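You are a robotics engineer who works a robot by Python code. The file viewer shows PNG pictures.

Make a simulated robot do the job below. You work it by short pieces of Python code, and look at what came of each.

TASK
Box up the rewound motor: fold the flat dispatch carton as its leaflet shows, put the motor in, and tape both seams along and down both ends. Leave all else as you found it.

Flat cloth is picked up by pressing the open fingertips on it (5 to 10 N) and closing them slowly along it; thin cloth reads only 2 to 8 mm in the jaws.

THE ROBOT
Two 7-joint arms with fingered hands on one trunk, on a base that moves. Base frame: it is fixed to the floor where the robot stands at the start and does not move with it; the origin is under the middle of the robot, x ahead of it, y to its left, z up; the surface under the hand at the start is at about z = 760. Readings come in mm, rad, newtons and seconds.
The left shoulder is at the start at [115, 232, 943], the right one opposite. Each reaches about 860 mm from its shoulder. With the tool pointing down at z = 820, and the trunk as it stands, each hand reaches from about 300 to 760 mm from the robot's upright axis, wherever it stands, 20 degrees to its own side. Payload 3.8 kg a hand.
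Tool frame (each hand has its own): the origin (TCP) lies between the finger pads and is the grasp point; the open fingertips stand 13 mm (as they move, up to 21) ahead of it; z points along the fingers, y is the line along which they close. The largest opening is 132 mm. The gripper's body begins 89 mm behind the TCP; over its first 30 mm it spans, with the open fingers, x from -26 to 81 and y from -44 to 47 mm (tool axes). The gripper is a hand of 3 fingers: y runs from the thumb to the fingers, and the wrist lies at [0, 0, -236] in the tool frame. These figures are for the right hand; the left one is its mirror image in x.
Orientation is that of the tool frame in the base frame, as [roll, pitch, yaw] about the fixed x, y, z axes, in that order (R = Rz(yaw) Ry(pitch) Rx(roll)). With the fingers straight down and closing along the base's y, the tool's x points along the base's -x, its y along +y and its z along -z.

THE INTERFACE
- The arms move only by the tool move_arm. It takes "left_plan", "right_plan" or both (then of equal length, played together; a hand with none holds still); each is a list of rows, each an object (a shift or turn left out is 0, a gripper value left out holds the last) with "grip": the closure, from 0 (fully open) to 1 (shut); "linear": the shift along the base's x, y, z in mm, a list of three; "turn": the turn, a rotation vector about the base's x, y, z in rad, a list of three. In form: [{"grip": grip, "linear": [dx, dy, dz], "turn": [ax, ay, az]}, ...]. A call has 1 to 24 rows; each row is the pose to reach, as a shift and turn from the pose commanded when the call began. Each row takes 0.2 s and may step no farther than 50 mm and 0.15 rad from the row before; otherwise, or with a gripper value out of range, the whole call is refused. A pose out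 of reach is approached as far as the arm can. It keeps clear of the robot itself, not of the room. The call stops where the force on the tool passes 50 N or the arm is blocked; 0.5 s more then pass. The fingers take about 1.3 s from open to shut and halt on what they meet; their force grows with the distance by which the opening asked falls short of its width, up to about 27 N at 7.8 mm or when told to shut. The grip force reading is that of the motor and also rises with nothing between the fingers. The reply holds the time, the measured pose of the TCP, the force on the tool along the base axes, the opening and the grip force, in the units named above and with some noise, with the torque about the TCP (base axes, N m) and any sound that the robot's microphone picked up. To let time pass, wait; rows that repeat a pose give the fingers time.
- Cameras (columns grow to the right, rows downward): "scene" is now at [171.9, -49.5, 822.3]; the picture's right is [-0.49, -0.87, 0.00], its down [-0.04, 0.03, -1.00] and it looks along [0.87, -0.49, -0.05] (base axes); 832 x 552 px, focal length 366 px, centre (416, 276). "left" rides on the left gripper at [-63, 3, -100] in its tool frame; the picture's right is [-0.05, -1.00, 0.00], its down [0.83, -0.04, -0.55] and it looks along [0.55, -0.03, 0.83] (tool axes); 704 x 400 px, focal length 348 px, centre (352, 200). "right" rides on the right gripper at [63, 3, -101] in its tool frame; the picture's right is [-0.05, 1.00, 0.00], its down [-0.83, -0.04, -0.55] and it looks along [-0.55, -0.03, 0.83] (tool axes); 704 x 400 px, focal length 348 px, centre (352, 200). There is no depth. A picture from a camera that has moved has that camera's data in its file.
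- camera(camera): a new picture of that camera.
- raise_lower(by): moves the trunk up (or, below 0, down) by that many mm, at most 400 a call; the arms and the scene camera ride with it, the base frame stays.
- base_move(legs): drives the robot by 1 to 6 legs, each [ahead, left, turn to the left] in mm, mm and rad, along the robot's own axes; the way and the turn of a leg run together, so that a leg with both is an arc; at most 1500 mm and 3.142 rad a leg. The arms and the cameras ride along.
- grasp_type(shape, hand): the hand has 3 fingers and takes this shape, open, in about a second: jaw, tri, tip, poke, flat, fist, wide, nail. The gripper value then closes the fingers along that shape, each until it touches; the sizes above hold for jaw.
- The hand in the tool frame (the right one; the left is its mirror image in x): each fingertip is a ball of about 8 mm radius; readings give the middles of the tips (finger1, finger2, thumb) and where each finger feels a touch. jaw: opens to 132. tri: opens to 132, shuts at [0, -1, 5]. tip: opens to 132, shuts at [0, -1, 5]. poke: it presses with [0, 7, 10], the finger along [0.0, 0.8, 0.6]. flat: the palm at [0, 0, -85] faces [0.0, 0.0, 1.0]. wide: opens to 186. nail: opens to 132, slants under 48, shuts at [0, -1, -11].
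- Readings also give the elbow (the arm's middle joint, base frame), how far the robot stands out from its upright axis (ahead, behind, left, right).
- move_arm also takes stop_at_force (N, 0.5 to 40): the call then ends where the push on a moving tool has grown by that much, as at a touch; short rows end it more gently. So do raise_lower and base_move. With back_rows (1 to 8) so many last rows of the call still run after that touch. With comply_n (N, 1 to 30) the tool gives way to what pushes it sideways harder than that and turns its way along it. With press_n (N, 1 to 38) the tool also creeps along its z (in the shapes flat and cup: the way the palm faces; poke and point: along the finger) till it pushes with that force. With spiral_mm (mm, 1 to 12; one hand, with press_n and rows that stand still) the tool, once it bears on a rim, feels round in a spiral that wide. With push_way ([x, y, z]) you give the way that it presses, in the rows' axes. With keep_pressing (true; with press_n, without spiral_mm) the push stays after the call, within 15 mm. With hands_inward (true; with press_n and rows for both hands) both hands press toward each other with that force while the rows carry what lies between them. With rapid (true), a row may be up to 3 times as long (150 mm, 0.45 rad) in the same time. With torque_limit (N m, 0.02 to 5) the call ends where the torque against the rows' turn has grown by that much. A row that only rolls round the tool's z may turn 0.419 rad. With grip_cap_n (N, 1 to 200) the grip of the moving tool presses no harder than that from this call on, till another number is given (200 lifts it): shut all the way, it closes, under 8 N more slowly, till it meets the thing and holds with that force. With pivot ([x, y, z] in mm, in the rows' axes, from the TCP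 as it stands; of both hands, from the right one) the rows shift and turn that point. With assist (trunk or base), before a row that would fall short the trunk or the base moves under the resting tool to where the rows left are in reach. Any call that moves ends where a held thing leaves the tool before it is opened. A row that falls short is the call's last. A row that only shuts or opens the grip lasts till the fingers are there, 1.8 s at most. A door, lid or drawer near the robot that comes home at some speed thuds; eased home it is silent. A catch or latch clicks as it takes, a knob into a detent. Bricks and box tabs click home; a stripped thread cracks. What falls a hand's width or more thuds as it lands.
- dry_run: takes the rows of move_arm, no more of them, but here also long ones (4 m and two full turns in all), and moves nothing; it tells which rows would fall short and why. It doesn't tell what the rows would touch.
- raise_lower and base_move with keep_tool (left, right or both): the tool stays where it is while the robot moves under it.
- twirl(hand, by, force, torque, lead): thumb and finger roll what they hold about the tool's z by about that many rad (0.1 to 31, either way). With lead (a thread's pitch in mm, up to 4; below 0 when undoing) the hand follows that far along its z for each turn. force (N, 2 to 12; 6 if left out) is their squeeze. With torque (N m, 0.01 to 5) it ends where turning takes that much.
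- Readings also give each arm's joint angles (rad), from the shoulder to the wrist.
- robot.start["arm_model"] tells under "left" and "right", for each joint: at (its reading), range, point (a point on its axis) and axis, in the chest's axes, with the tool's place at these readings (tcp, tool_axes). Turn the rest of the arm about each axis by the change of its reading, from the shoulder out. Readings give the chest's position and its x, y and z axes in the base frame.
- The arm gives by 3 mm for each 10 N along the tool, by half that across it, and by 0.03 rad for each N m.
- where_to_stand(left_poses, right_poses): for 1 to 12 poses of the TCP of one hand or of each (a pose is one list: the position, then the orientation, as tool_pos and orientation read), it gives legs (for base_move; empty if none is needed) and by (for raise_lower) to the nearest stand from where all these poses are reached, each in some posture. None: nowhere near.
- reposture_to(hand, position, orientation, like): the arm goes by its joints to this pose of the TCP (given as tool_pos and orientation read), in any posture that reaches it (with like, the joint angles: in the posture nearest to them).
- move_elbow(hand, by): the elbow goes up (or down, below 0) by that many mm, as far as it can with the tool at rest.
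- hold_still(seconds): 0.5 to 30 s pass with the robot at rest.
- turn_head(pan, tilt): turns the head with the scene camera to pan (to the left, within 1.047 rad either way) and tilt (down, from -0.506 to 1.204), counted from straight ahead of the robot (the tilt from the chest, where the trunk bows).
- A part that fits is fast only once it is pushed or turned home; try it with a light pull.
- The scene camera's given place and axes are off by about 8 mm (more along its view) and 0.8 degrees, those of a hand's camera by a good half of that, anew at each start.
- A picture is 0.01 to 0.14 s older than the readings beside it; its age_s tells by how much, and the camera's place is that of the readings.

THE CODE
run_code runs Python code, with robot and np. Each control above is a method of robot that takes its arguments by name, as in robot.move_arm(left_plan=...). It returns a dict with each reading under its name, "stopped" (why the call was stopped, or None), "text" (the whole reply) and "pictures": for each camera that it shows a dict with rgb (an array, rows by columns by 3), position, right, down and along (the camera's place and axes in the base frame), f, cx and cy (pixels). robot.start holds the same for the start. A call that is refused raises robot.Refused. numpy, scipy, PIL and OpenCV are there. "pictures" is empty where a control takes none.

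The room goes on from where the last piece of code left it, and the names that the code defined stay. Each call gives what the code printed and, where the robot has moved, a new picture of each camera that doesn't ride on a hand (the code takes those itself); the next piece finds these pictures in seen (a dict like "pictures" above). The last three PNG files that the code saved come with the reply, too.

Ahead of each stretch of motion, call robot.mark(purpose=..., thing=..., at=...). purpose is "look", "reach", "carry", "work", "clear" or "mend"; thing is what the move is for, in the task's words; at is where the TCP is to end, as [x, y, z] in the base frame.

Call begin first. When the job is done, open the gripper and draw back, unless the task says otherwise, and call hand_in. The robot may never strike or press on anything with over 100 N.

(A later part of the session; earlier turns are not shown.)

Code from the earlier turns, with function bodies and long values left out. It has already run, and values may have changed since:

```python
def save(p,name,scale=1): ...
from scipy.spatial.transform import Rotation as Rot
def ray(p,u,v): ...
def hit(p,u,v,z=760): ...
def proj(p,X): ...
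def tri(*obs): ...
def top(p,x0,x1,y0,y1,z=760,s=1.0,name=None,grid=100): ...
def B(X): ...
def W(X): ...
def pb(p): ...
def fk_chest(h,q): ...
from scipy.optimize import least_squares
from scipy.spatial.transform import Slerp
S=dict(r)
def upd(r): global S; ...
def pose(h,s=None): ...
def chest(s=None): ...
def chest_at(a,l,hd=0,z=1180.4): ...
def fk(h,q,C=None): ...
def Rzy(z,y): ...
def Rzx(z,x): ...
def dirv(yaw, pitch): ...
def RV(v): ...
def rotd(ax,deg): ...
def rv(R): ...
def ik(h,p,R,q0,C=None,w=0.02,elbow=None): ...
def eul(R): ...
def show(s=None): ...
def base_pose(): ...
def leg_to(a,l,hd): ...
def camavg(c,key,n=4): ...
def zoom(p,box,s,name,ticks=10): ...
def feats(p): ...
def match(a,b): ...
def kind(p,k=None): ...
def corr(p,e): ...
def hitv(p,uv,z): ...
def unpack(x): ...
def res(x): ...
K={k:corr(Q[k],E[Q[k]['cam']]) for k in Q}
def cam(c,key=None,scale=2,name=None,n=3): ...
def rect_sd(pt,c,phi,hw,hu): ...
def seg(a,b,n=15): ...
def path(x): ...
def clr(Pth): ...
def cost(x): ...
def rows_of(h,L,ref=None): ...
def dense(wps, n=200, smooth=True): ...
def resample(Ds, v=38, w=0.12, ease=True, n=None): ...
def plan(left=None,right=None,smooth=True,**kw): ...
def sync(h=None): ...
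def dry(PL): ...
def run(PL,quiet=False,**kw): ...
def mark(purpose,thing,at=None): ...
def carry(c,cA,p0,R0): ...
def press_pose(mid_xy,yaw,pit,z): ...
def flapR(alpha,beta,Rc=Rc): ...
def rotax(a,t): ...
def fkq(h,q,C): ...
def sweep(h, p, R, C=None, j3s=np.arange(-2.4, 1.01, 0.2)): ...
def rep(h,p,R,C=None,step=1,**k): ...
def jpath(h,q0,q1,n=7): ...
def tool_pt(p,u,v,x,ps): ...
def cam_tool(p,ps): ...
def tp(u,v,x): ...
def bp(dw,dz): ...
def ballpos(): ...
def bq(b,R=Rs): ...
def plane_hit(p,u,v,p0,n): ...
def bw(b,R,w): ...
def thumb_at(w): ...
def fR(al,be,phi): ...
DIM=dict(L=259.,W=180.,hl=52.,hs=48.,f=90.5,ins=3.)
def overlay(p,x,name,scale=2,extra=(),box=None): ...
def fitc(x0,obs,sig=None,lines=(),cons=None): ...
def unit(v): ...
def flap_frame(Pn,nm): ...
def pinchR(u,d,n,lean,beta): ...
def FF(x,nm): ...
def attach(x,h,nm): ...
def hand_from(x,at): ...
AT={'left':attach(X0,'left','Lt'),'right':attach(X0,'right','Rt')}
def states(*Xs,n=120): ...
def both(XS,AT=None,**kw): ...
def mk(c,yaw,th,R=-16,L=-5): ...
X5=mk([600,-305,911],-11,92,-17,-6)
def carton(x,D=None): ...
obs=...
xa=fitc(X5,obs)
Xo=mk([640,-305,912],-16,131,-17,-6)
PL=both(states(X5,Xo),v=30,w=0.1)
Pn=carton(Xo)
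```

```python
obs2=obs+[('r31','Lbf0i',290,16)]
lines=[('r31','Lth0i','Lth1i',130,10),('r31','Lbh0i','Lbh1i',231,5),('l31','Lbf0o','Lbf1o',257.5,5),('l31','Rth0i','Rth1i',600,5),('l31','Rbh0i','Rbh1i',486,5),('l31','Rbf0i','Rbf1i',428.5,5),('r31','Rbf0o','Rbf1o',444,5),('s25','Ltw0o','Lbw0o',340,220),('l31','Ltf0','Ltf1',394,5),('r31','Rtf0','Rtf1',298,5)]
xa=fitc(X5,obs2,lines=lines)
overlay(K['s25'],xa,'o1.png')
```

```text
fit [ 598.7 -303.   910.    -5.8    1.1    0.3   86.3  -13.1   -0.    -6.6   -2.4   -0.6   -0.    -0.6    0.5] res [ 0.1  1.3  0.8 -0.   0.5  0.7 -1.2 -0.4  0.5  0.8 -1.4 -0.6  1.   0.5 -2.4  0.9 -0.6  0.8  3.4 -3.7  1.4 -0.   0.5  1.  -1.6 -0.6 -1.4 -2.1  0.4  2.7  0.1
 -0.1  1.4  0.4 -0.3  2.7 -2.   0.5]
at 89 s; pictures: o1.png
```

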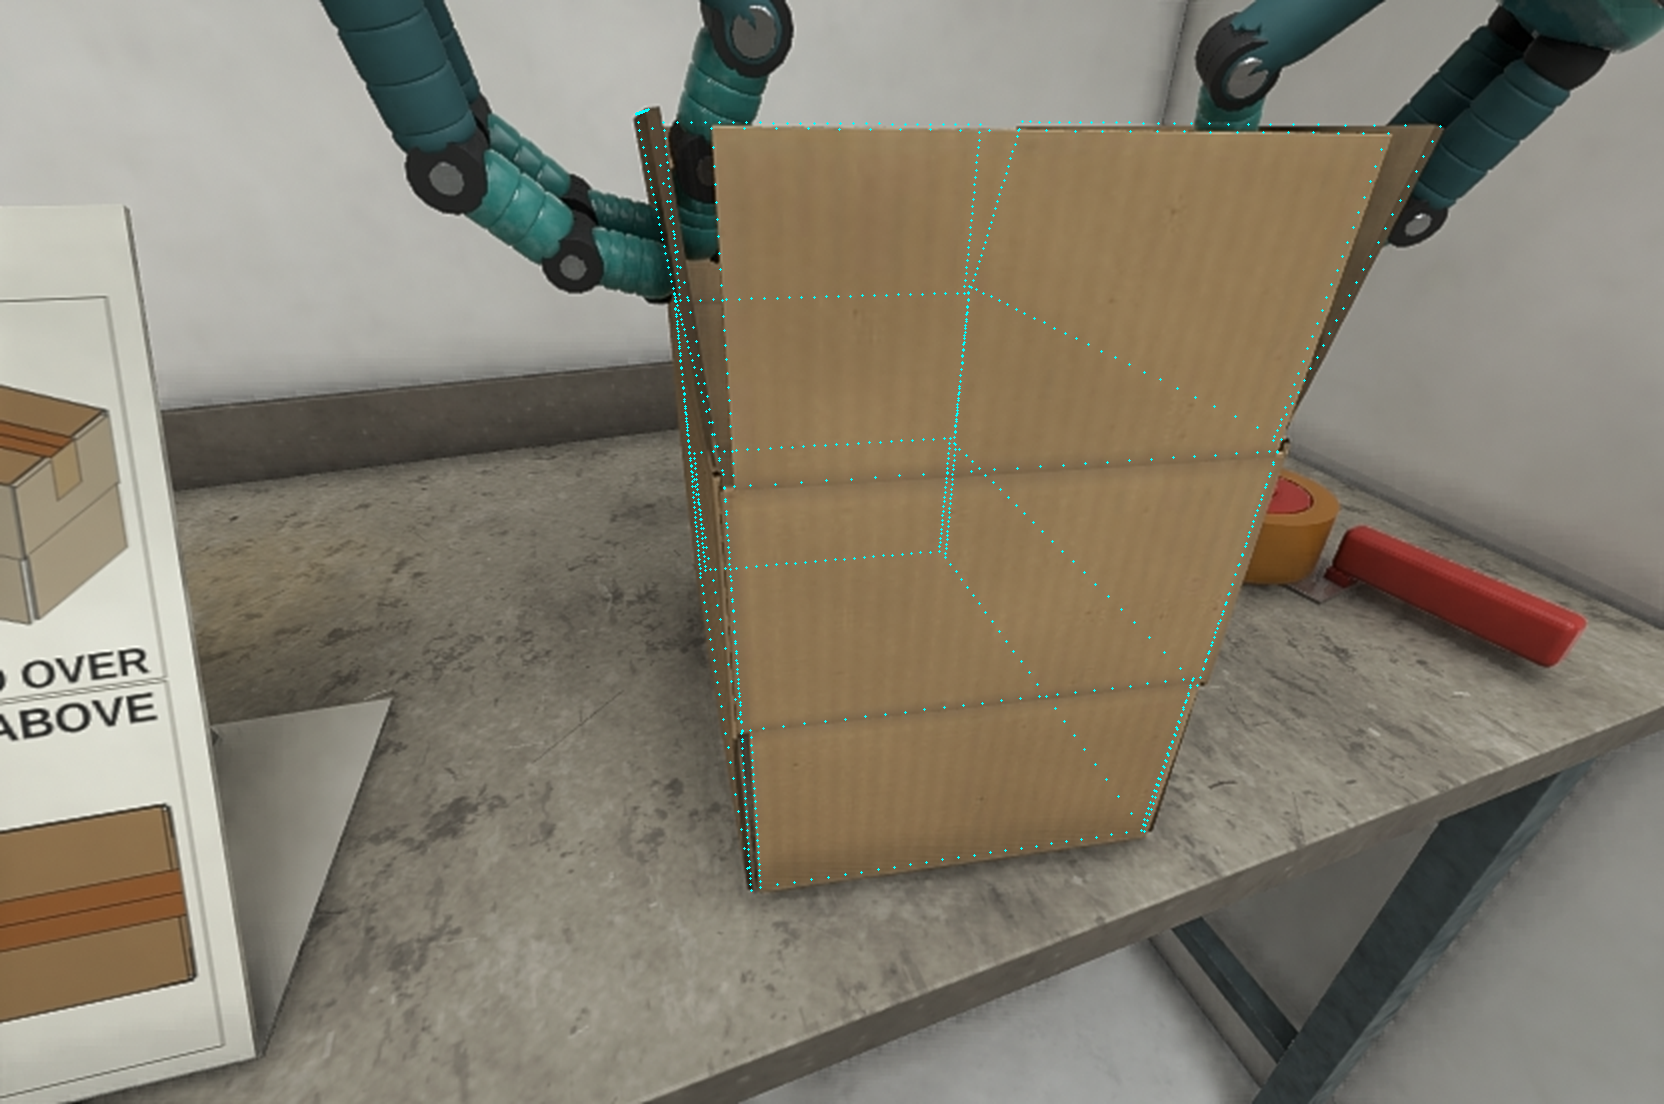

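```python
Xo=mk([640,-305,912],-16,130,-15,-6)
X6=mk([598,-305,908],-13,92,-15,-6)
PL=both(states(X5,Xo),v=25,w=0.1)
for h in PL: PL[h].append(PL[h][-1])
mark('work','carton',PL['right'][-1][0])
r=run(PL)
cam('scene','s26',2,'s26.png');cam('left','l32',1,'l32.png');cam('right','r32',1,'r32.png')
```

```text
t 91.2 stopped: None
left p [ 522.4 -195.7 1026.1] z [ 0.25 -0.39 -0.89] y [ 0.25  0.91 -0.33] F [ 1.7  1.3 -0.3] T [ 0.11 -0.02  0.14] w 2.2 gf 27.2
   q [ 1.85  0.76 -1.39  1.96 -1.67  1.05 -0.12] elbow [ 430.  193. 1268.]
right p [ 616.2 -388.2 1017.3] z [ 0.53  0.23 -0.82] y [-0.22 -0.89 -0.39] F [-0.9 -0.5 -0.3] T [-0.13  0.11  0.09] w 9.8 gf 26.7
   q [ 1.13  1.45 -0.85  2.06  1.33 -1.06  2.87] elbow [ 282. -654. 1199.]
  >> left_touch: [[-12.2, 2.7, 6.2], [11.3, 0.5, 5.8], [0.5, -3.6, 2.0]]
  >> right_touch: [[10.1, -2.3, 3.3], [-12.6, 2.5, 3.7], [1.0, -3.3, 0.2]]
  >> left joints allow a turn about the tool's z of: [2.793, -3.142]
  >> right joints allow a turn about the tool's z of: [0.175, -5.934]
at 91 s; pictures: scene, s26.png, l32.png, r32.png
```

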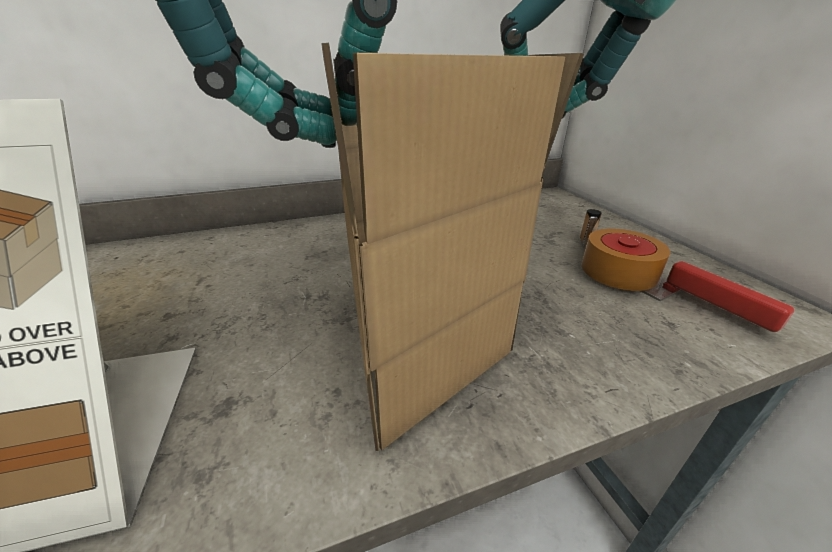

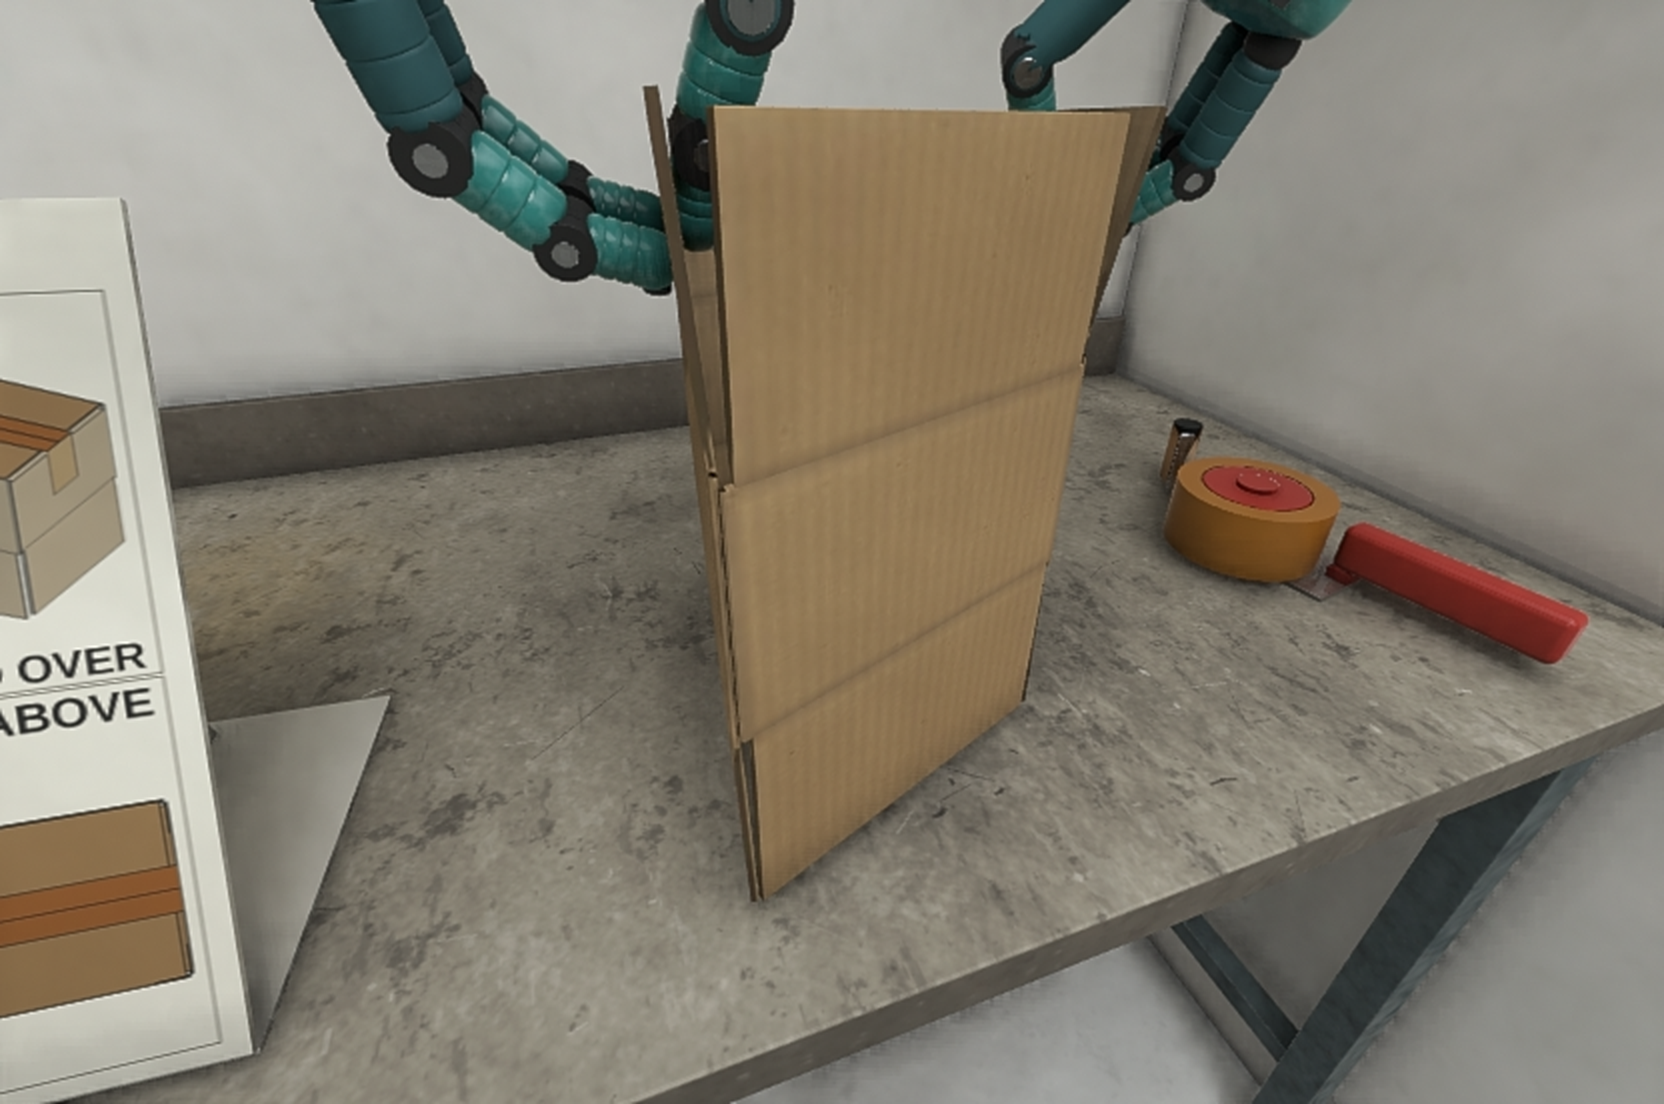

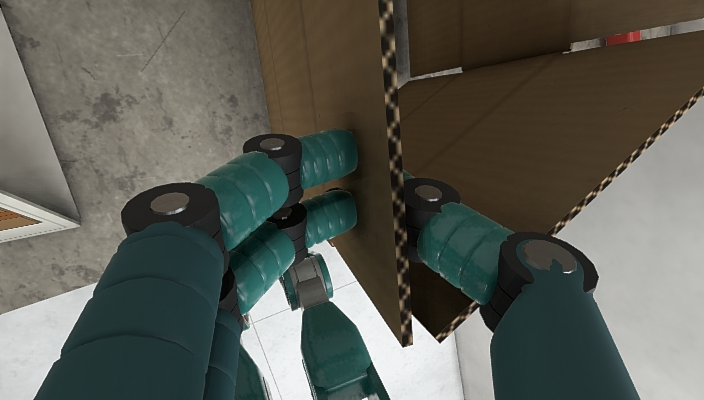

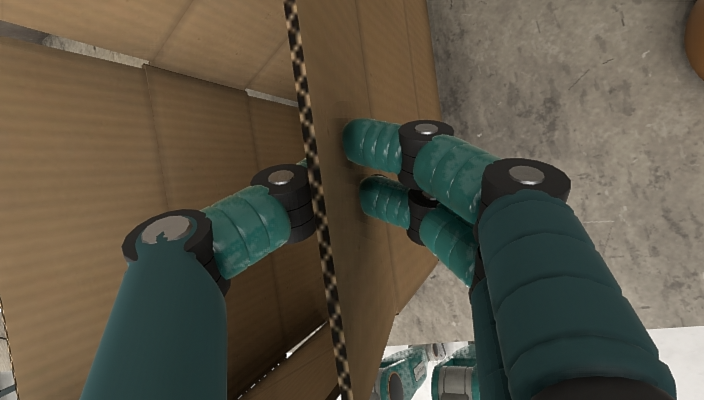

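```python
obs=[('s26','Ntf0o',359,54),('s26','Ntf1o',564.5,57),('s26','Nth0o',367,242),('s26','Ntw1o',541,181),('s26','Nbh0o',377,370),('s26','Nbw1o',523,281),('s26','Nbf0o',382,449),('s26','Nbf1o',511,350),('s26','Ltf1i',329,43),('s26','Ltf1o',322,44),('s26','Rtf0o',582,53),('r32','Fth1i',148,63),('r32','Fbh1i',247,89),('l32','Nth1i',569,53),('l32','Nbh1i',461,72),('l32','Ntf0',441,340),('l32','Ltf1',406,345)]
lines=[('l32','Lbf0o','Lbf1o',251,5),('r32','Rbf0o','Rbf1o',426,5),('l32','Ltf0','Ltf1',386,5),('r32','Rtf0','Rtf1',291,5)]
xb=fitc(Xo,obs,lines=lines)
```

```text
fit [ 638.5 -299.1  912.8   -7.1    0.9   -0.2  119.7  -12.3   -0.    -5.3   -2.5   -0.4    0.    -1.1    0.8] res [ 1.2 -1.8  4.  -2.5  1.6  1.2  1.6  0.5  0.7 -0.6  1.9 -1.1  0.5  0.2 -1.4  1.3  0.8 -1.6 -0.8 -1.7  5.5 -1.1  2.4  0.4  0.4 -0.1 -9.3 -3.  -0.2 -3.2 -2.8
 -1.4  0.3 -0.   0.   0.  -0.5  1.7]
at 91 s; pictures: none, as the robot has not moved
```

```python
X6=mk([598,-305,909],-13,92,-15,-6)
PL=both(states(Xo,X6),v=25,w=0.1)
for h in PL: PL[h]+= [PL[h][-1]]*2
mark('work','carton',PL['right'][-1][0])
r=run(PL)
cam('scene','s27',2,'s27.png');cam('left','l33',1,'l33.png');cam('right','r33',1,'r33.png')
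```

```text
t 92.9 stopped: None
left p [ 532.7 -193.5 1022.9] z [ 0.27 -0.38 -0.89] y [ 0.21  0.92 -0.33] F [ 0.2  0.2 -0.6] T [0.15 0.03 0.02] w 2.0 gf 27.0
   q [ 1.84  0.74 -1.42  1.93 -1.69  1.04 -0.09] elbow [ 429.  189. 1268.]
right p [ 522.2 -395.9 1014.6] z [ 0.52  0.26 -0.81] y [-0.17 -0.9  -0.39] F [-0.1  0.2 -0.7] T [-0.09  0.09  0.03] w 9.8 gf 27.1
   q [ 0.96  1.74 -0.79  2.37  1.35 -0.89  2.95] elbow [ 199. -677. 1248.]
  >> left_mean force: [0.4, 0.16, 0.25]
  >> left_touch: [[-11.4, 1.5, 6.3], [10.9, 2.2, 5.1], [-0.1, -3.5, 2.3]]
  >> right_mean force: [-0.16, 0.21, -1.17]
  >> right_touch: [[11.0, -2.1, 3.0], [-12.0, 2.4, 3.9], [0.1, -4.2, -0.8]]
  >> left joints allow a turn about the tool's z of: [2.793, -3.142]
  >> right joints allow a turn about the tool's z of: [0.0, -5.934]
at 93 s; pictures: scene, s27.png, l33.png, r33.png
```

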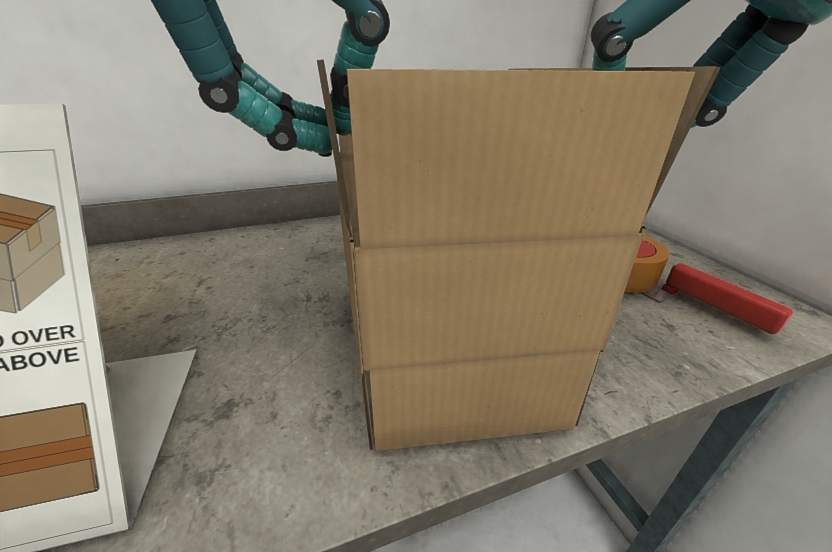

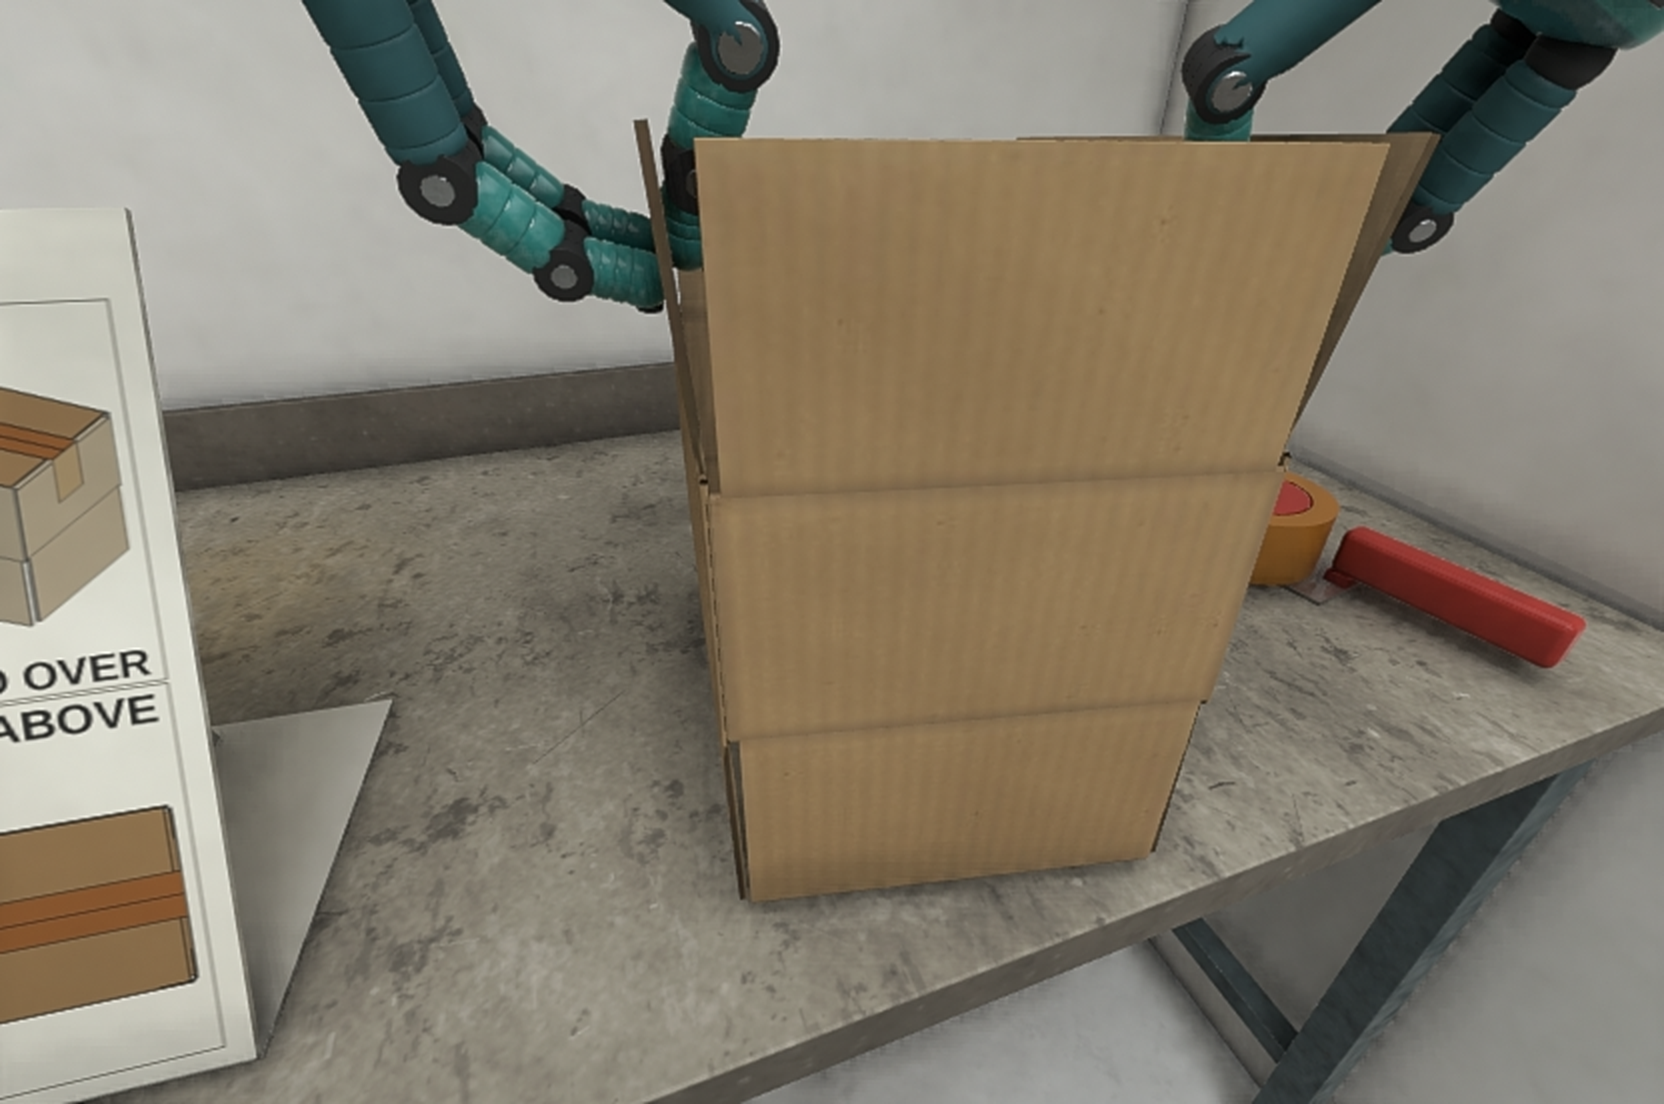

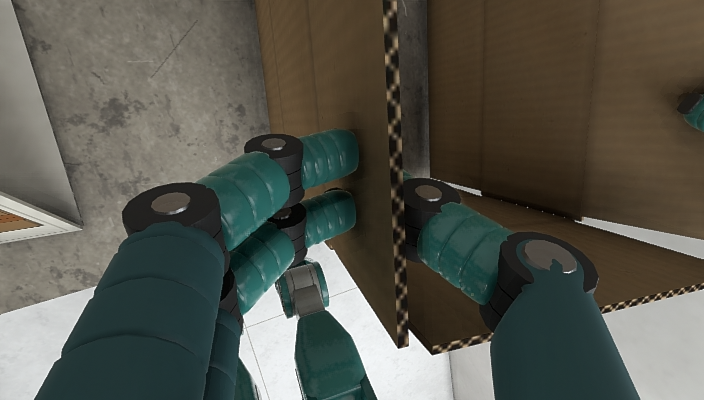

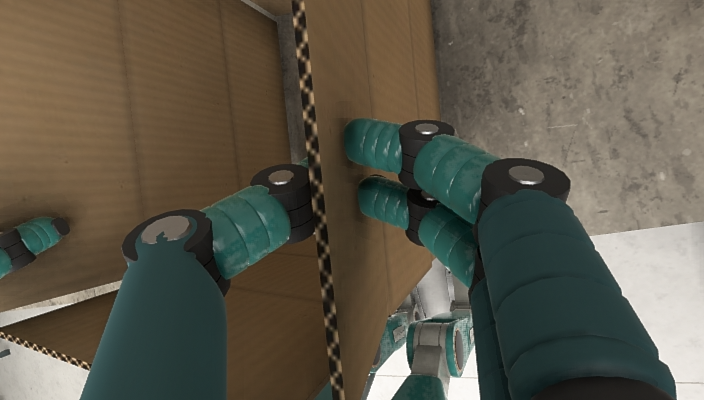

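```python
obs=[('s27','Ntf0o',347.5,70),('s27','Ntf1o',695,71.5),('s27','Nth0o',360,248),('s27','Ntw1o',642,235),('s27','Nbh0o',370,370),('s27','Nbw1o',604,350),('s27','Nbf0o',376,450),('s27','Nbf1o',575,428),('s27','Ltf1i',324,60),('s27','Ltf1o',317.5,61),('s27','Rtf0o',720,67),('s27','Rtf1i',509,69),('r33','Lbf0i',278,22),('l33','Nth1i',580,219),('l33','Nbh1i',481,194),('l33','Ntf0',434,350),('l33','Ltf1',403,347)]
lines=[('l33','Lbf0o','Lbf1o',255,5),('r33','Rbf0o','Rbf1o',429,5),('l33','Ltf0','Ltf1',390,5),('r33','Rtf0','Rtf1',298,5),('r33','Lth0i','Lth1i',117,10),('r33','Lbh0i','Lbh1i',221,10),('l33','Rth0i','Rth1i',605,5),('l33','Rbh0i','Rbh1i',489,5),('l33','Rbf0i','Rbf1i',429,5)]
xc=fitc(X6,obs,lines=lines)
overlay(K['s27'],xc,'o1.png',1)
print(robot.start['arm_model']['right']['range'])
```

```text
fit [ 593.2 -301.1  908.1   -6.8    1.8    0.3   85.8  -11.     0.    -5.7   -2.1    0.3    0.    -1.2    1. ] res [ 1.  -2.4  4.3 -2.1  2.3  1.4  1.7 -2.   1.5  2.9  0.2 -0.7  1.5  1.9 -1.4 -1.5  0.5 -2.5 -1.  -2.7  3.  -2.2  0.8 -4.7  0.3 -0.5 -9.2 -5.6 -1.6 -4.7 -3.1
 -2.4 -0.8  0.  -0.3 -2.7  0.7  0.8  2.3  3.3  4.5  5.4  3.5]
[[-1.15192, 2.96706], [-0.40143, 2.56563], [-2.56563, 2.56563], [0.03491, 2.51327], [-2.86234, 2.86234], [-2.00713, 2.00713], [-3.00197, 3.00197]]
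at 93 s; pictures: o1.png
```

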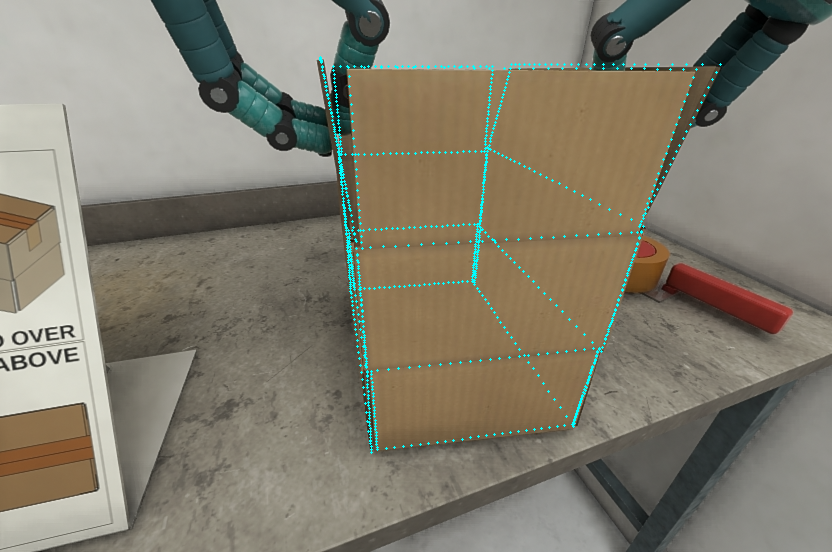

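```python
def avg(n=12):
    A=[]
    for i in range(n):
        r=robot.camera(camera='left')
        A.append(np.r_[B(r['left_force']),B(r['left_torque']),B(r['right_force']),B(r['right_torque'])])
    A=np.array(A);print('L F',A.mean(0)[:3].round(2),'T',A.mean(0)[3:6].round(3),'R F',A.mean(0)[6:9].round(2),'T',A.mean(0)[9:].round(3),'sd',A.std(0).round(3),'t',r['time_s']);return A
try: A=avg()
except Exception as e: print(e, robot.camera(camera='left').keys())
```

```text
'left_force' dict_keys(['stopped', 'text', 'taken', 'pictures'])
at 93 s; pictures: none, as the robot has not moved
```

```python
Xo=mk([648,-305,914],-17,144,-15,-6)
X7=mk([600,-305,910],-12.5,95,-14,-6);X7[4]=-1.0
P1=both(states(X6,Xo),v=28,w=0.1);P2=both(states(Xo,X7),v=28,w=0.1)
PL={h:P1[h]+[P1[h][-1]]+P2[h]+[P2[h][-1]]*3 for h in P1}
r=dry(PL)
if 'every row is in reach' in r['text']:
    mark('work','carton',PL['right'][-1][0])
    r=run(PL)
    cam('scene','s28',2,'s28.png');cam('left','l34',1,'l34.png');cam('right','r34',1,'r34.png')
```

```text
DRY 17 rows: every row is in reach
left fingertips at the last pose, as now bent (base frame): [[438.0, -369.0, 1021.0], [418.0, -360.0, 1013.0], [420.0, -375.0, 1022.0]]
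right fingertips at the last pose, as now bent (base frame): [[361.0, -568.0, 1017.0], [344.0, -556.0, 1005.0], [358.0, -550.0, 1018.0]]
t 96.4 stopped: None
left p [ 525.8 -193.8 1023.4] z [ 0.29 -0.38 -0.88] y [ 0.21  0.92 -0.33] F [-0.1  0.3  0.5] T [ 0.13  0.04 -0.03] w 1.5 gf 27.2
   q [ 1.84  0.76 -1.41  1.98 -1.73  1.05 -0.03] elbow [ 433.  193. 1266.]
right p [ 527.7 -397.3 1014.3] z [ 0.53  0.24 -0.81] y [-0.16 -0.91 -0.38] F [ 0.3  0.  -0.4] T [-0.08  0.02  0.04] w 9.8 gf 26.9
   q [ 0.98  1.73 -0.79  2.37  1.34 -0.91  2.94] elbow [ 208. -679. 1245.]
  >> left_mean force: [0.14, -0.05, 0.17]
  >> left_touch: [[-12.1, 1.7, 5.7], [10.9, 1.0, 4.3], [0.2, -2.7, 1.8]]
  >> right_mean force: [-0.11, 0.58, -0.23]
  >> right_touch: [[11.0, -2.3, 2.5], [-12.1, 2.2, 4.3], [1.0, -3.9, -0.1]]
  >> left joints allow a turn about the tool's z of: [2.967, -3.142]
  >> right joints allow a turn about the tool's z of: [0.0, -5.934]
at 96 s; pictures: scene, s28.png, l34.png, r34.png
```

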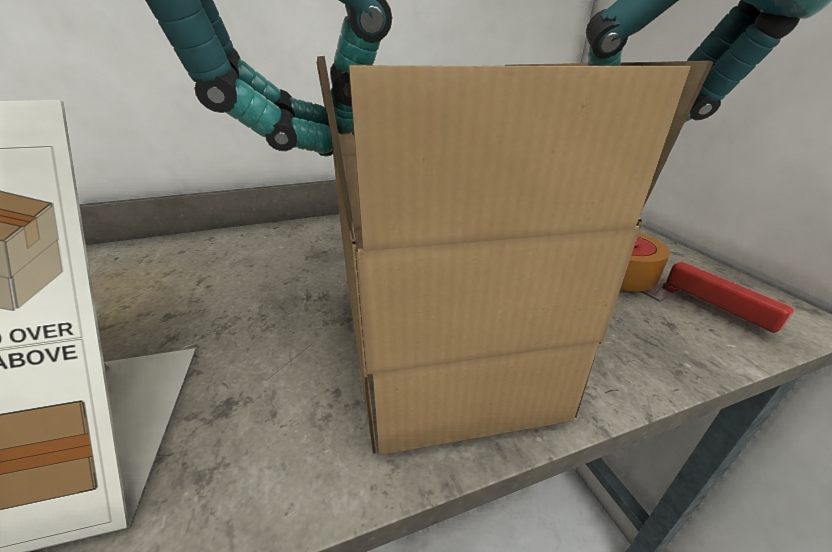

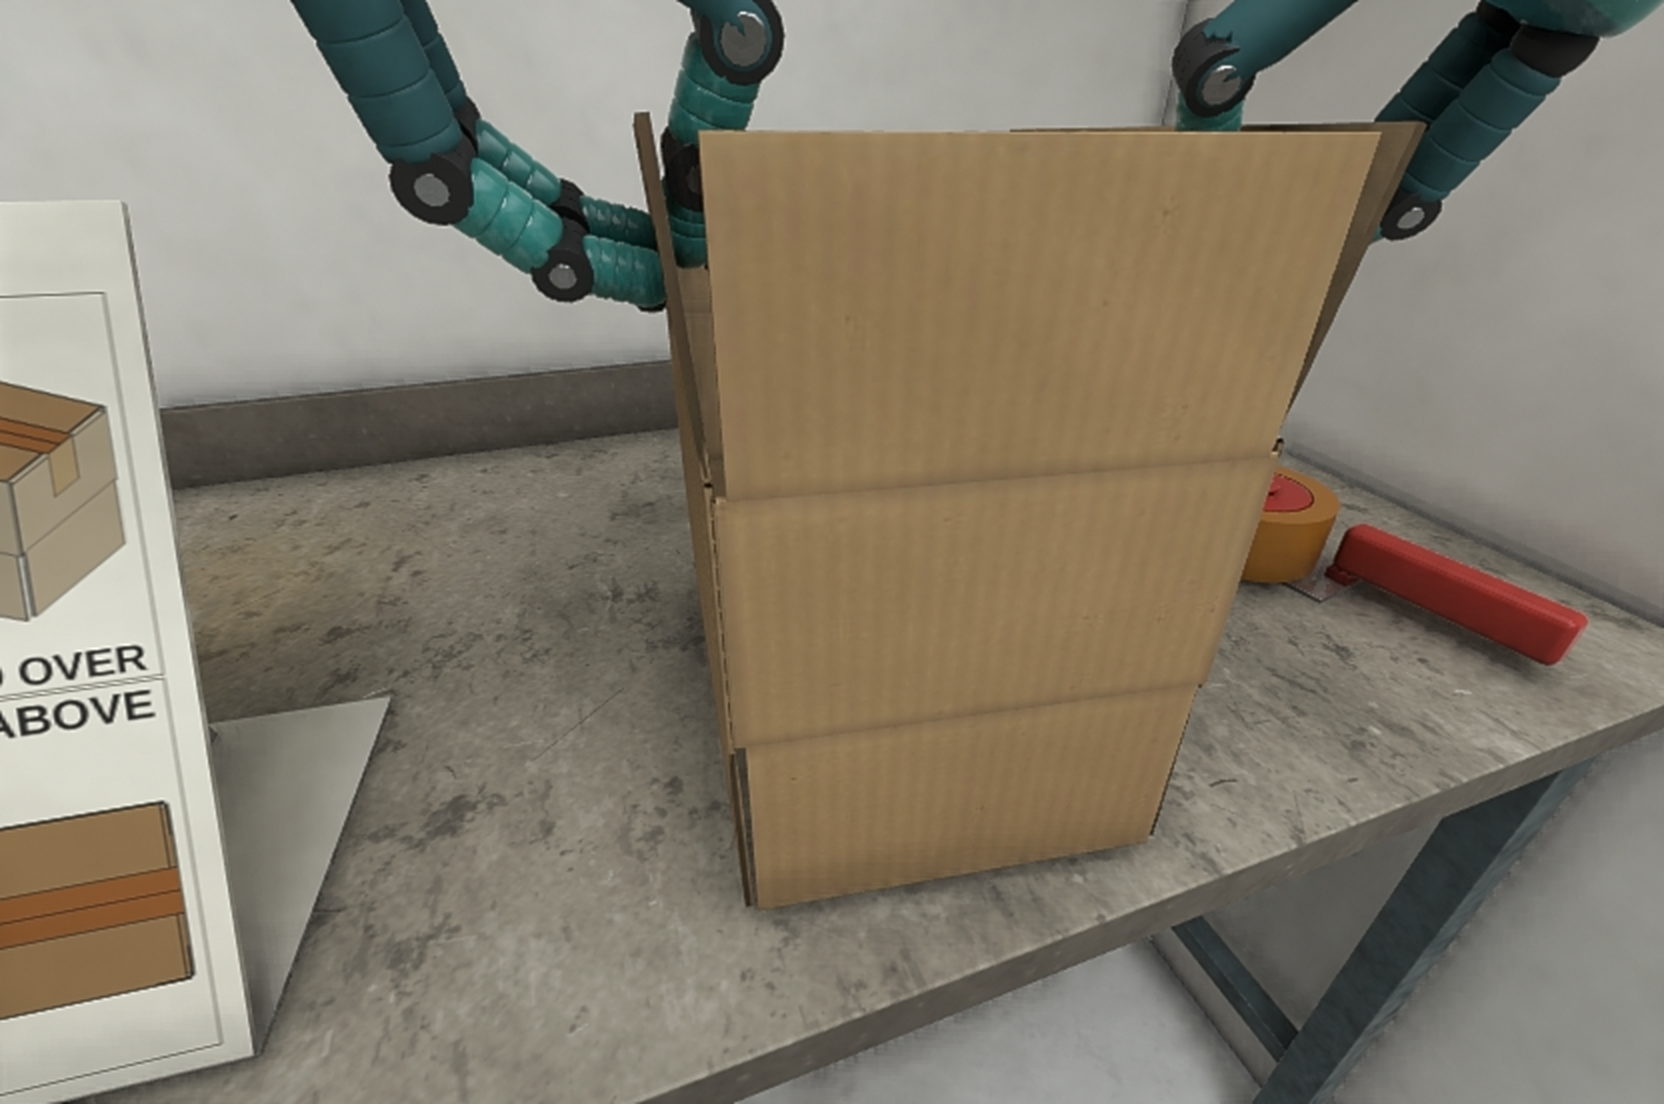

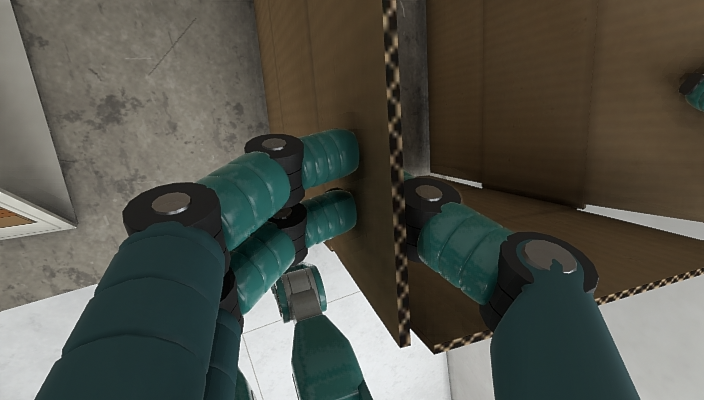

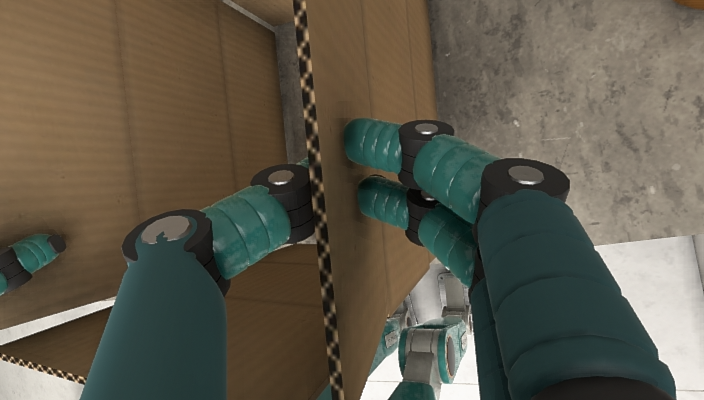

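```python
obs=[('s28','Ntf0o',350,66),('s28','Ntf1o',691,66.5),('s28','Nth0o',363,249.5),('s28','Ntw1o',639,227),('s28','Nbh0o',374,373.5),('s28','Nbw1o',602,342),('s28','Nbf0o',379,454),('s28','Nbf1o',574,421),('s28','Ltf1i',325,56.5),('s28','Ltf1o',317.5,57.5),('s28','Rtf0o',713,62),('s28','Rtf1i',506,65),('r34','Lbf0i',276,30),('l34','Nth1i',584,208),('l34','Nbh1i',482,187),('l34','Ntf0',436,349),('l34','Ltf1',404,346)]
lines=[('l34','Lbf0o','Lbf1o',254,5),('r34','Rbf0o','Rbf1o',427,5),('l34','Ltf0','Ltf1',389,5),('r34','Rtf0','Rtf1',300,5),('r34','Lth0i','Lth1i',114,10),('r34','Lbh0i','Lbh1i',218,10),('l34','Rth0i','Rth1i',605,5),('l34','Rbh0i','Rbh1i',488,5),('l34','Rbf0i','Rbf1i',427,5)]
xd=fitc(X7,obs,lines=lines)
def fitD(x0,obs,lines,keys=('W','hs','f','ins2','f2')):
    D0=dict(DIM);D0.setdefault('ins2',3.);D0.setdefault('f2',DIM['f']);sig=np.array([100]*3+[30,10,10,30]+[10]*8+[5]*len(keys),float)
    z0=np.r_[x0,[D0[k] for k in keys]]
    def f(z):
        D=dict(D0);D.update(zip(keys,z[15:]));Pn=carton(z[:15],D);o=[(z-z0)/sig]
        for k,nm,u,v in obs: o.append(proj(K[k],Pn[nm])-[u,v])
        for k,a,b,u,v in lines:
            oo,d=ray(K[k],u,v);n=np.cross(Pn[a]-oo,Pn[b]-oo);o.append([K[k]['f']*(d@n)/np.linalg.norm(n)])
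        return np.concatenate(o)
    s=least_squares(f,z0);print('fitD',s.x[:15].round(1),dict(zip(keys,s.x[15:].round(1))),'res',s.fun[len(z0):].round(1));return s.x
fitD(xd,obs,lines,('W','hs','f','ins2','f2','L','hl'))
sc=[o for o in obs if o[0]=='s28'];fitc(xd,sc)
print(K['s28']['position'],K['s27']['position'],K['s25']['position'],K['s28']['along'],K['s27']['along'])
```

```text
fit [ 594.5 -301.7  908.1   -6.2    1.6   -0.    88.3  -10.5   -0.    -5.8   -2.1    0.3   -0.    -1.1    0. ] res [ 1.4 -1.6  3.3 -2.1  2.2  0.3  1.4 -1.   0.7  0.9  0.3 -0.7  1.9  1.1 -0.4 -1.3  0.7 -2.3 -0.1 -2.4  2.7 -2.5  0.1 -4.3  0.2  0.1 -9.9 -4.7 -1.3 -4.1 -2.8
 -1.9 -1.   0.5 -0.1 -1.7  0.3  0.5  2.6  3.6  4.4  4.9  2.1]
fitD [ 593.  -301.7  910.2   -6.6    1.8    0.2   88.8   -9.7   -0.    -5.7   -1.6    1.    -0.    -0.4   -0.7] {'W': np.float64(180.5), 'hs': np.float64(48.0), 'f': np.float64(86.7), 'ins2': np.float64(3.3), 'f2': np.float64(87.5), 'L': np.float64(258.9), 'hl': np.float64(51.7)} res [ 1.1 -2.2  2.1 -0.7  1.1 -3.5  3.3 -3.6 -0.6 -0.2  1.6 -1.6  0.4  0.7  1.5 -2.1  1.4  0.   0.6 -0.1  0.1  0.8  0.  -1.3 -1.7  0.1 -7.6 -2.3 -0.6 -1.9 -2.8
 -1.2 -1.8  1.6  1.3 -0.4  0.8  0.1  1.3  2.5  2.7  3.5  0.5]
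fit [ 595.6 -301.6  905.7   -6.3    2.2    0.    87.7  -11.2   -0.    -5.7   -2.5    0.3   -0.    -1.1    0.6] res [-0.3  0.3  0.  -0.3  0.8 -0.5 -0.3  0.  -0.4  0.  -0.1  0.8  0.9  0.2 -0.8  0.2  0.3 -0.  -0.3 -0.1  0.1 -0.1 -0.  -0.1]
[ 295.129 -167.237 1055.388] [ 295.094 -167.143 1057.588] [ 295.129 -167.237 1056.788] [ 0.802 -0.285 -0.525] [ 0.802 -0.285 -0.525]
at 96 s; pictures: none, as the robot has not moved
```

```python
def hsph(h,w=0.):
    sg=1 if h=='right' else -1;o=[]
    t=w/2+8.5;d=t+15-10*w/132;pp=50+0.1*w
    for x,s in ((12,1),(-12,1),(0,-1)):
        ch=[(np.array([x,s*t,4.5]),8.5),(np.array([x,s*d,-17]),10),(np.array([x,s*pp,-49]),12),(np.array([x,s*32,-98]),13)]
        for (a,ra),(b,rb) in zip(ch[:-1],ch[1:]):
            for f in (0,.33,.66): o.append((a+(b-a)*f,ra+(rb-ra)*f-(1 if f else 0)))
        nd=unit(np.array([0,s*(t-d),21.5]));nd=Rot.from_rotvec([-s*0.52,0,0]).apply(nd)
        o.append((ch[0][0]+nd*6,5.7))
    for z in (-112,-135):
        for y in (-20,0,20): o.append((np.array([0,y,z]),28))
    for z in (-160,-185,-210,-236): o.append((np.array([0,0,z]),42))
    o+= [(np.array([sg*62,3,-108]),21),(np.array([sg*45,3,-122]),22)]
    return np.array([a for a,_ in o]),np.array([r for _,r in o])
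def panels(x):
    Pn=carton(x);o={}
    for nm in 'RFLN':
        o[nm+'w']=(Pn[nm+'bw0'],Pn[nm+'bw1'],Pn[nm+'tw0'])
        for e in 'tb': o[nm+e]=(Pn[nm+e+'h0'],Pn[nm+e+'h1'],Pn[nm+e+'f0'])
    return o
def pdist(C,pan):
    a,b,c=pan;e1=b-a;e2=c-a;s=np.clip((C-a)@e1/(e1@e1),0,1);t=np.clip((C-a)@e2/(e2@e2),0,1)
    return np.linalg.norm(C-a-s[:,None]*e1-t[:,None]*e2,axis=1)
def hworld(h,p,R,w=0.):
    C,r=hsph(h,w);return C@R.T+p,r
def clear(h,p,R,x,w=0.,names=None):
    C,r=hworld(h,p,R,w);return {k:round(float((pdist(C,v)-r-1.8).min()),1) for k,v in panels(x).items() if (names is None and k[1]!='b') or (names and k in names)}
def hh(pl,Rl,pr,Rr,wl=0,wr=0):
    A,ra=hworld('left',pl,Rl,wl);Bc,rb=hworld('right',pr,Rr,wr);return round(float((np.linalg.norm(A[:,None]-Bc[None],axis=2)-ra[:,None]-rb[None]).min()),1)
def touch_flap(h,R,x,nm,s,r,w=0.,gap=0.):
    # TCP such that the hand touches the outer face of flap nm, tips about r from the hinge, s along it from its middle
    Pn=carton(x);t,d,n=flap_frame(Pn,nm);o=(Pn[nm+'h0']+Pn[nm+'h1'])/2;p=o+s*t+r*d+60*n;pan=panels(x)[nm]
    for i in range(40):
        C,rr=hworld(h,p,R,w);g=(pdist(C,pan)-rr-1.8).min()-gap
        if abs(g)<0.05:break
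        p=p-n*g
    return p
def axes(x):
    R=rotd([0,0,1],x[3]);return R[:,0],R[:,1],np.array([0,0,1.])
def leanR(h,x,fwd,side,yaw=0):
    # fingers down; fwd>0: tips point away from the robot; side>0: wrist toward the hand's own side; thumb inward
    u,v,k=axes(x);sg=1 if h=='left' else -1
    z=unit(-k+np.tan(np.radians(fwd))*u-sg*np.tan(np.radians(side))*v);return Rzy(z,rotd(k,yaw)@(sg*v))
XB=np.array([594,-301.5,902.5,-6.3,0,0,90,-9,0,-5,-2,0,0,0,0.])
def wf(x,**k):
    x=x.copy()
    for n,v in k.items(): x[7+'RFLN'.index(n)]=v
    return x
for an in (0,30,60,90,120):
    x=wf(XB,F=an,N=an);Rl=leanR('left',x,8,12);Rr=leanR('right',x,12-8*an/120,12)
    pl=touch_flap('left',Rl,x,'Nt',0,64);pr=touch_flap('right',Rr,x,'Ft',0,64)
    print(an,pl.round(0),pr.round(0),clear('left',pl,Rl,x,names=['Lt','Rt','Nw']),clear('right',pr,Rr,x,names=['Lt','Rt','Fw']),'hh',hh(pl,Rl,pr,Rr))
    if an in(0,120):
        print(' L',[a.round(2) if i==0 else round(a,1) for i,a in enumerate(ik('left',pl,Rl,np.array(S['left_joint angles'])))],' R',[a.round(2) if i==0 else round(a,1) for i,a in enumerate(ik('right',pr,Rr,np.array(S['right_joint angles'])))])
print(chest())
```

```text
0 [ 442. -285. 1014.] [ 753. -319. 1014.] {'Rt': 65.2, 'Lt': 30.5, 'Nw': 47.2} {'Rt': 33.9, 'Fw': 46.9, 'Lt': 54.5} hh 181.0
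 L [array([ 2.  ,  0.38, -1.41,  1.74, -1.47,  1.21,  0.09]), np.float64(0.0)]  R [array([ 1.55,  0.79, -1.  ,  1.02,  1.48, -1.46,  2.19]), np.float64(0.0)]
30 [ 476. -288. 1018.] [ 711. -314. 1018.] {'Rt': 58.9, 'Lt': 27.0, 'Nw': 46.6} {'Rt': 32.3, 'Fw': 50.0, 'Lt': 52.6} hh 114.4
60 [ 509. -292. 1002.] [ 680. -311. 1004.] {'Rt': 53.5, 'Lt': 24.3, 'Nw': 43.7} {'Rt': 30.0, 'Fw': 44.7, 'Lt': 47.5} hh 63.2
90 [ 529. -294.  971.] [ 659. -309.  971.] {'Rt': 48.4, 'Lt': 21.6, 'Nw': 44.3} {'Rt': 25.0, 'Fw': 43.5, 'Lt': 43.7} hh 28.9
120 [ 532. -295.  940.] [ 656. -308.  939.] {'Rt': 43.4, 'Lt': 18.9, 'Nw': 41.9} {'Rt': 20.0, 'Fw': 44.2, 'Lt': 41.0} hh 26.3
 L [array([ 1.81,  0.27, -1.45,  1.39, -1.57,  1.18, -0.2 ]), np.float64(0.0)]  R [array([ 1.36,  0.94, -1.04,  1.45,  1.54, -1.43,  2.44]), np.float64(0.0)]
(array([  87.848, -129.481, 1177.4  ]), array([[ 0.988, -0.006,  0.155],
       [ 0.006,  1.   ,  0.001],
       [-0.155,  0.   ,  0.988]]))
at 96 s; pictures: none, as the robot has not moved
```

```python
X8=mk([600,-305,903.5],-12.5,96.5,-13,-6);X8[4]=-2.6
P0=both(states(X7,X8),v=6,w=0.05)
(pl0,Rl0,_),(pr0,Rr0,_)=P0['left'][-1],P0['right'][-1]
gl,gr=1-36/132,1-42/186
x=XB
Rl1=leanR('left',x,10,14);Rr1=leanR('right',x,12,14)
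pl1=touch_flap('left',Rl1,x,'Nt',0,66,gap=7);pr1=touch_flap('right',Rr1,x,'Ft',0,66,gap=7)
def mix(A,Bm,f): return Slerp([0,1],Rot.from_matrix([A,Bm]))(f).as_matrix()
up=np.array([0,0,1.])
DL=dense([(pl0,Rl0,gl),(pl0+[0,3,48],mix(Rl0,Rl1,.15),gl),(np.array([490,-232,1076.]),mix(Rl0,Rl1,.55),.95),(pl1+[3,3,47],mix(Rl0,Rl1,.95),1),(pl1,Rl1,1)])
DR=dense([(pr0,Rr0,gr),(pr0+[3,-7,56],mix(Rr0,Rr1,.12),gr),(np.array([650,-362,1084.]),mix(Rr0,Rr1,.55),.95),(pr1+[-4,-3,50],mix(Rr0,Rr1,.95),1),(pr1,Rr1,1)])
def chk(h,D,x,W0,step=10,names=None):
    o={}
    for i in range(0,len(D),step):
        p,R,g=D[i];c=clear(h,p,R,x,W0*(1-(g if g is not None else 1)),names)
        for k,v in c.items():
            if v<o.get(k,(99,))[0]:o[k]=(v,i)
    print(h,{k:v for k,v in o.items() if v[0]<25})
chk('left',DL,XB,132,4);chk('right',DR,XB,186,4)
P1=resample({'left':DL,'right':DR},v=40,w=0.12)
PL={'left':P0['left']+[(pl0,Rl0,gl)]*2+P1['left'],'right':P0['right']+[(pr0,Rr0,gr)]*2+P1['right']}
dry(PL)
def foldplan(x,a0,a1,n=40,sl=0,sr=0):
    L_=[];R_=[]
    for an in np.linspace(a0,a1,n):
        xx=wf(x,F=an,N=an);Rl=leanR('left',x,10+3*an/120,14);Rr=leanR('right',x,12-10*an/120,14)
        L_.append((touch_flap('left',Rl,xx,'Nt',sl,66),Rl,1));R_.append((touch_flap('right',Rr,xx,'Ft',sr,66),Rr,1))
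    return L_,R_
L_,R_=foldplan(XB,0,122)
print('hh',[hh(a[0],a[1],b[0],b[1]) for a,b in list(zip(L_,R_))[::6]])
PF=resample({'left':[(pl1,Rl1,1)]+L_,'right':[(pr1,Rr1,1)]+R_},v=22)
dry({h:PL[h][::2]+PF[h] for h in PL})
```

```text
left {'Lt': (-0.4, 68), 'Nt': (5.2, 176)}
right {'Rt': (4.6, 64), 'Ft': (9.7, 196)}
DRY 17 rows: every row is in reach
left fingertips at the last pose, as now bent (base frame): [[317.0, -419.0, 1017.0], [295.0, -410.0, 1013.0], [299.0, -426.0, 1019.0]]
right fingertips at the last pose, as now bent (base frame): [[609.0, -577.0, 1019.0], [587.0, -569.0, 1012.0], [604.0, -559.0, 1021.0]]
hh [186.6, 142.9, 107.5, 76.8, 49.8, 37.0, 35.6]
DRY 19 rows: every row is in reach
left fingertips at the last pose, as now bent (base frame): [[407.0, -465.0, 939.0], [386.0, -456.0, 933.0], [389.0, -473.0, 940.0]]
right fingertips at the last pose, as now bent (base frame): [[513.0, -528.0, 936.0], [491.0, -520.0, 934.0], [508.0, -511.0, 940.0]]
at 96 s; pictures: scene
```

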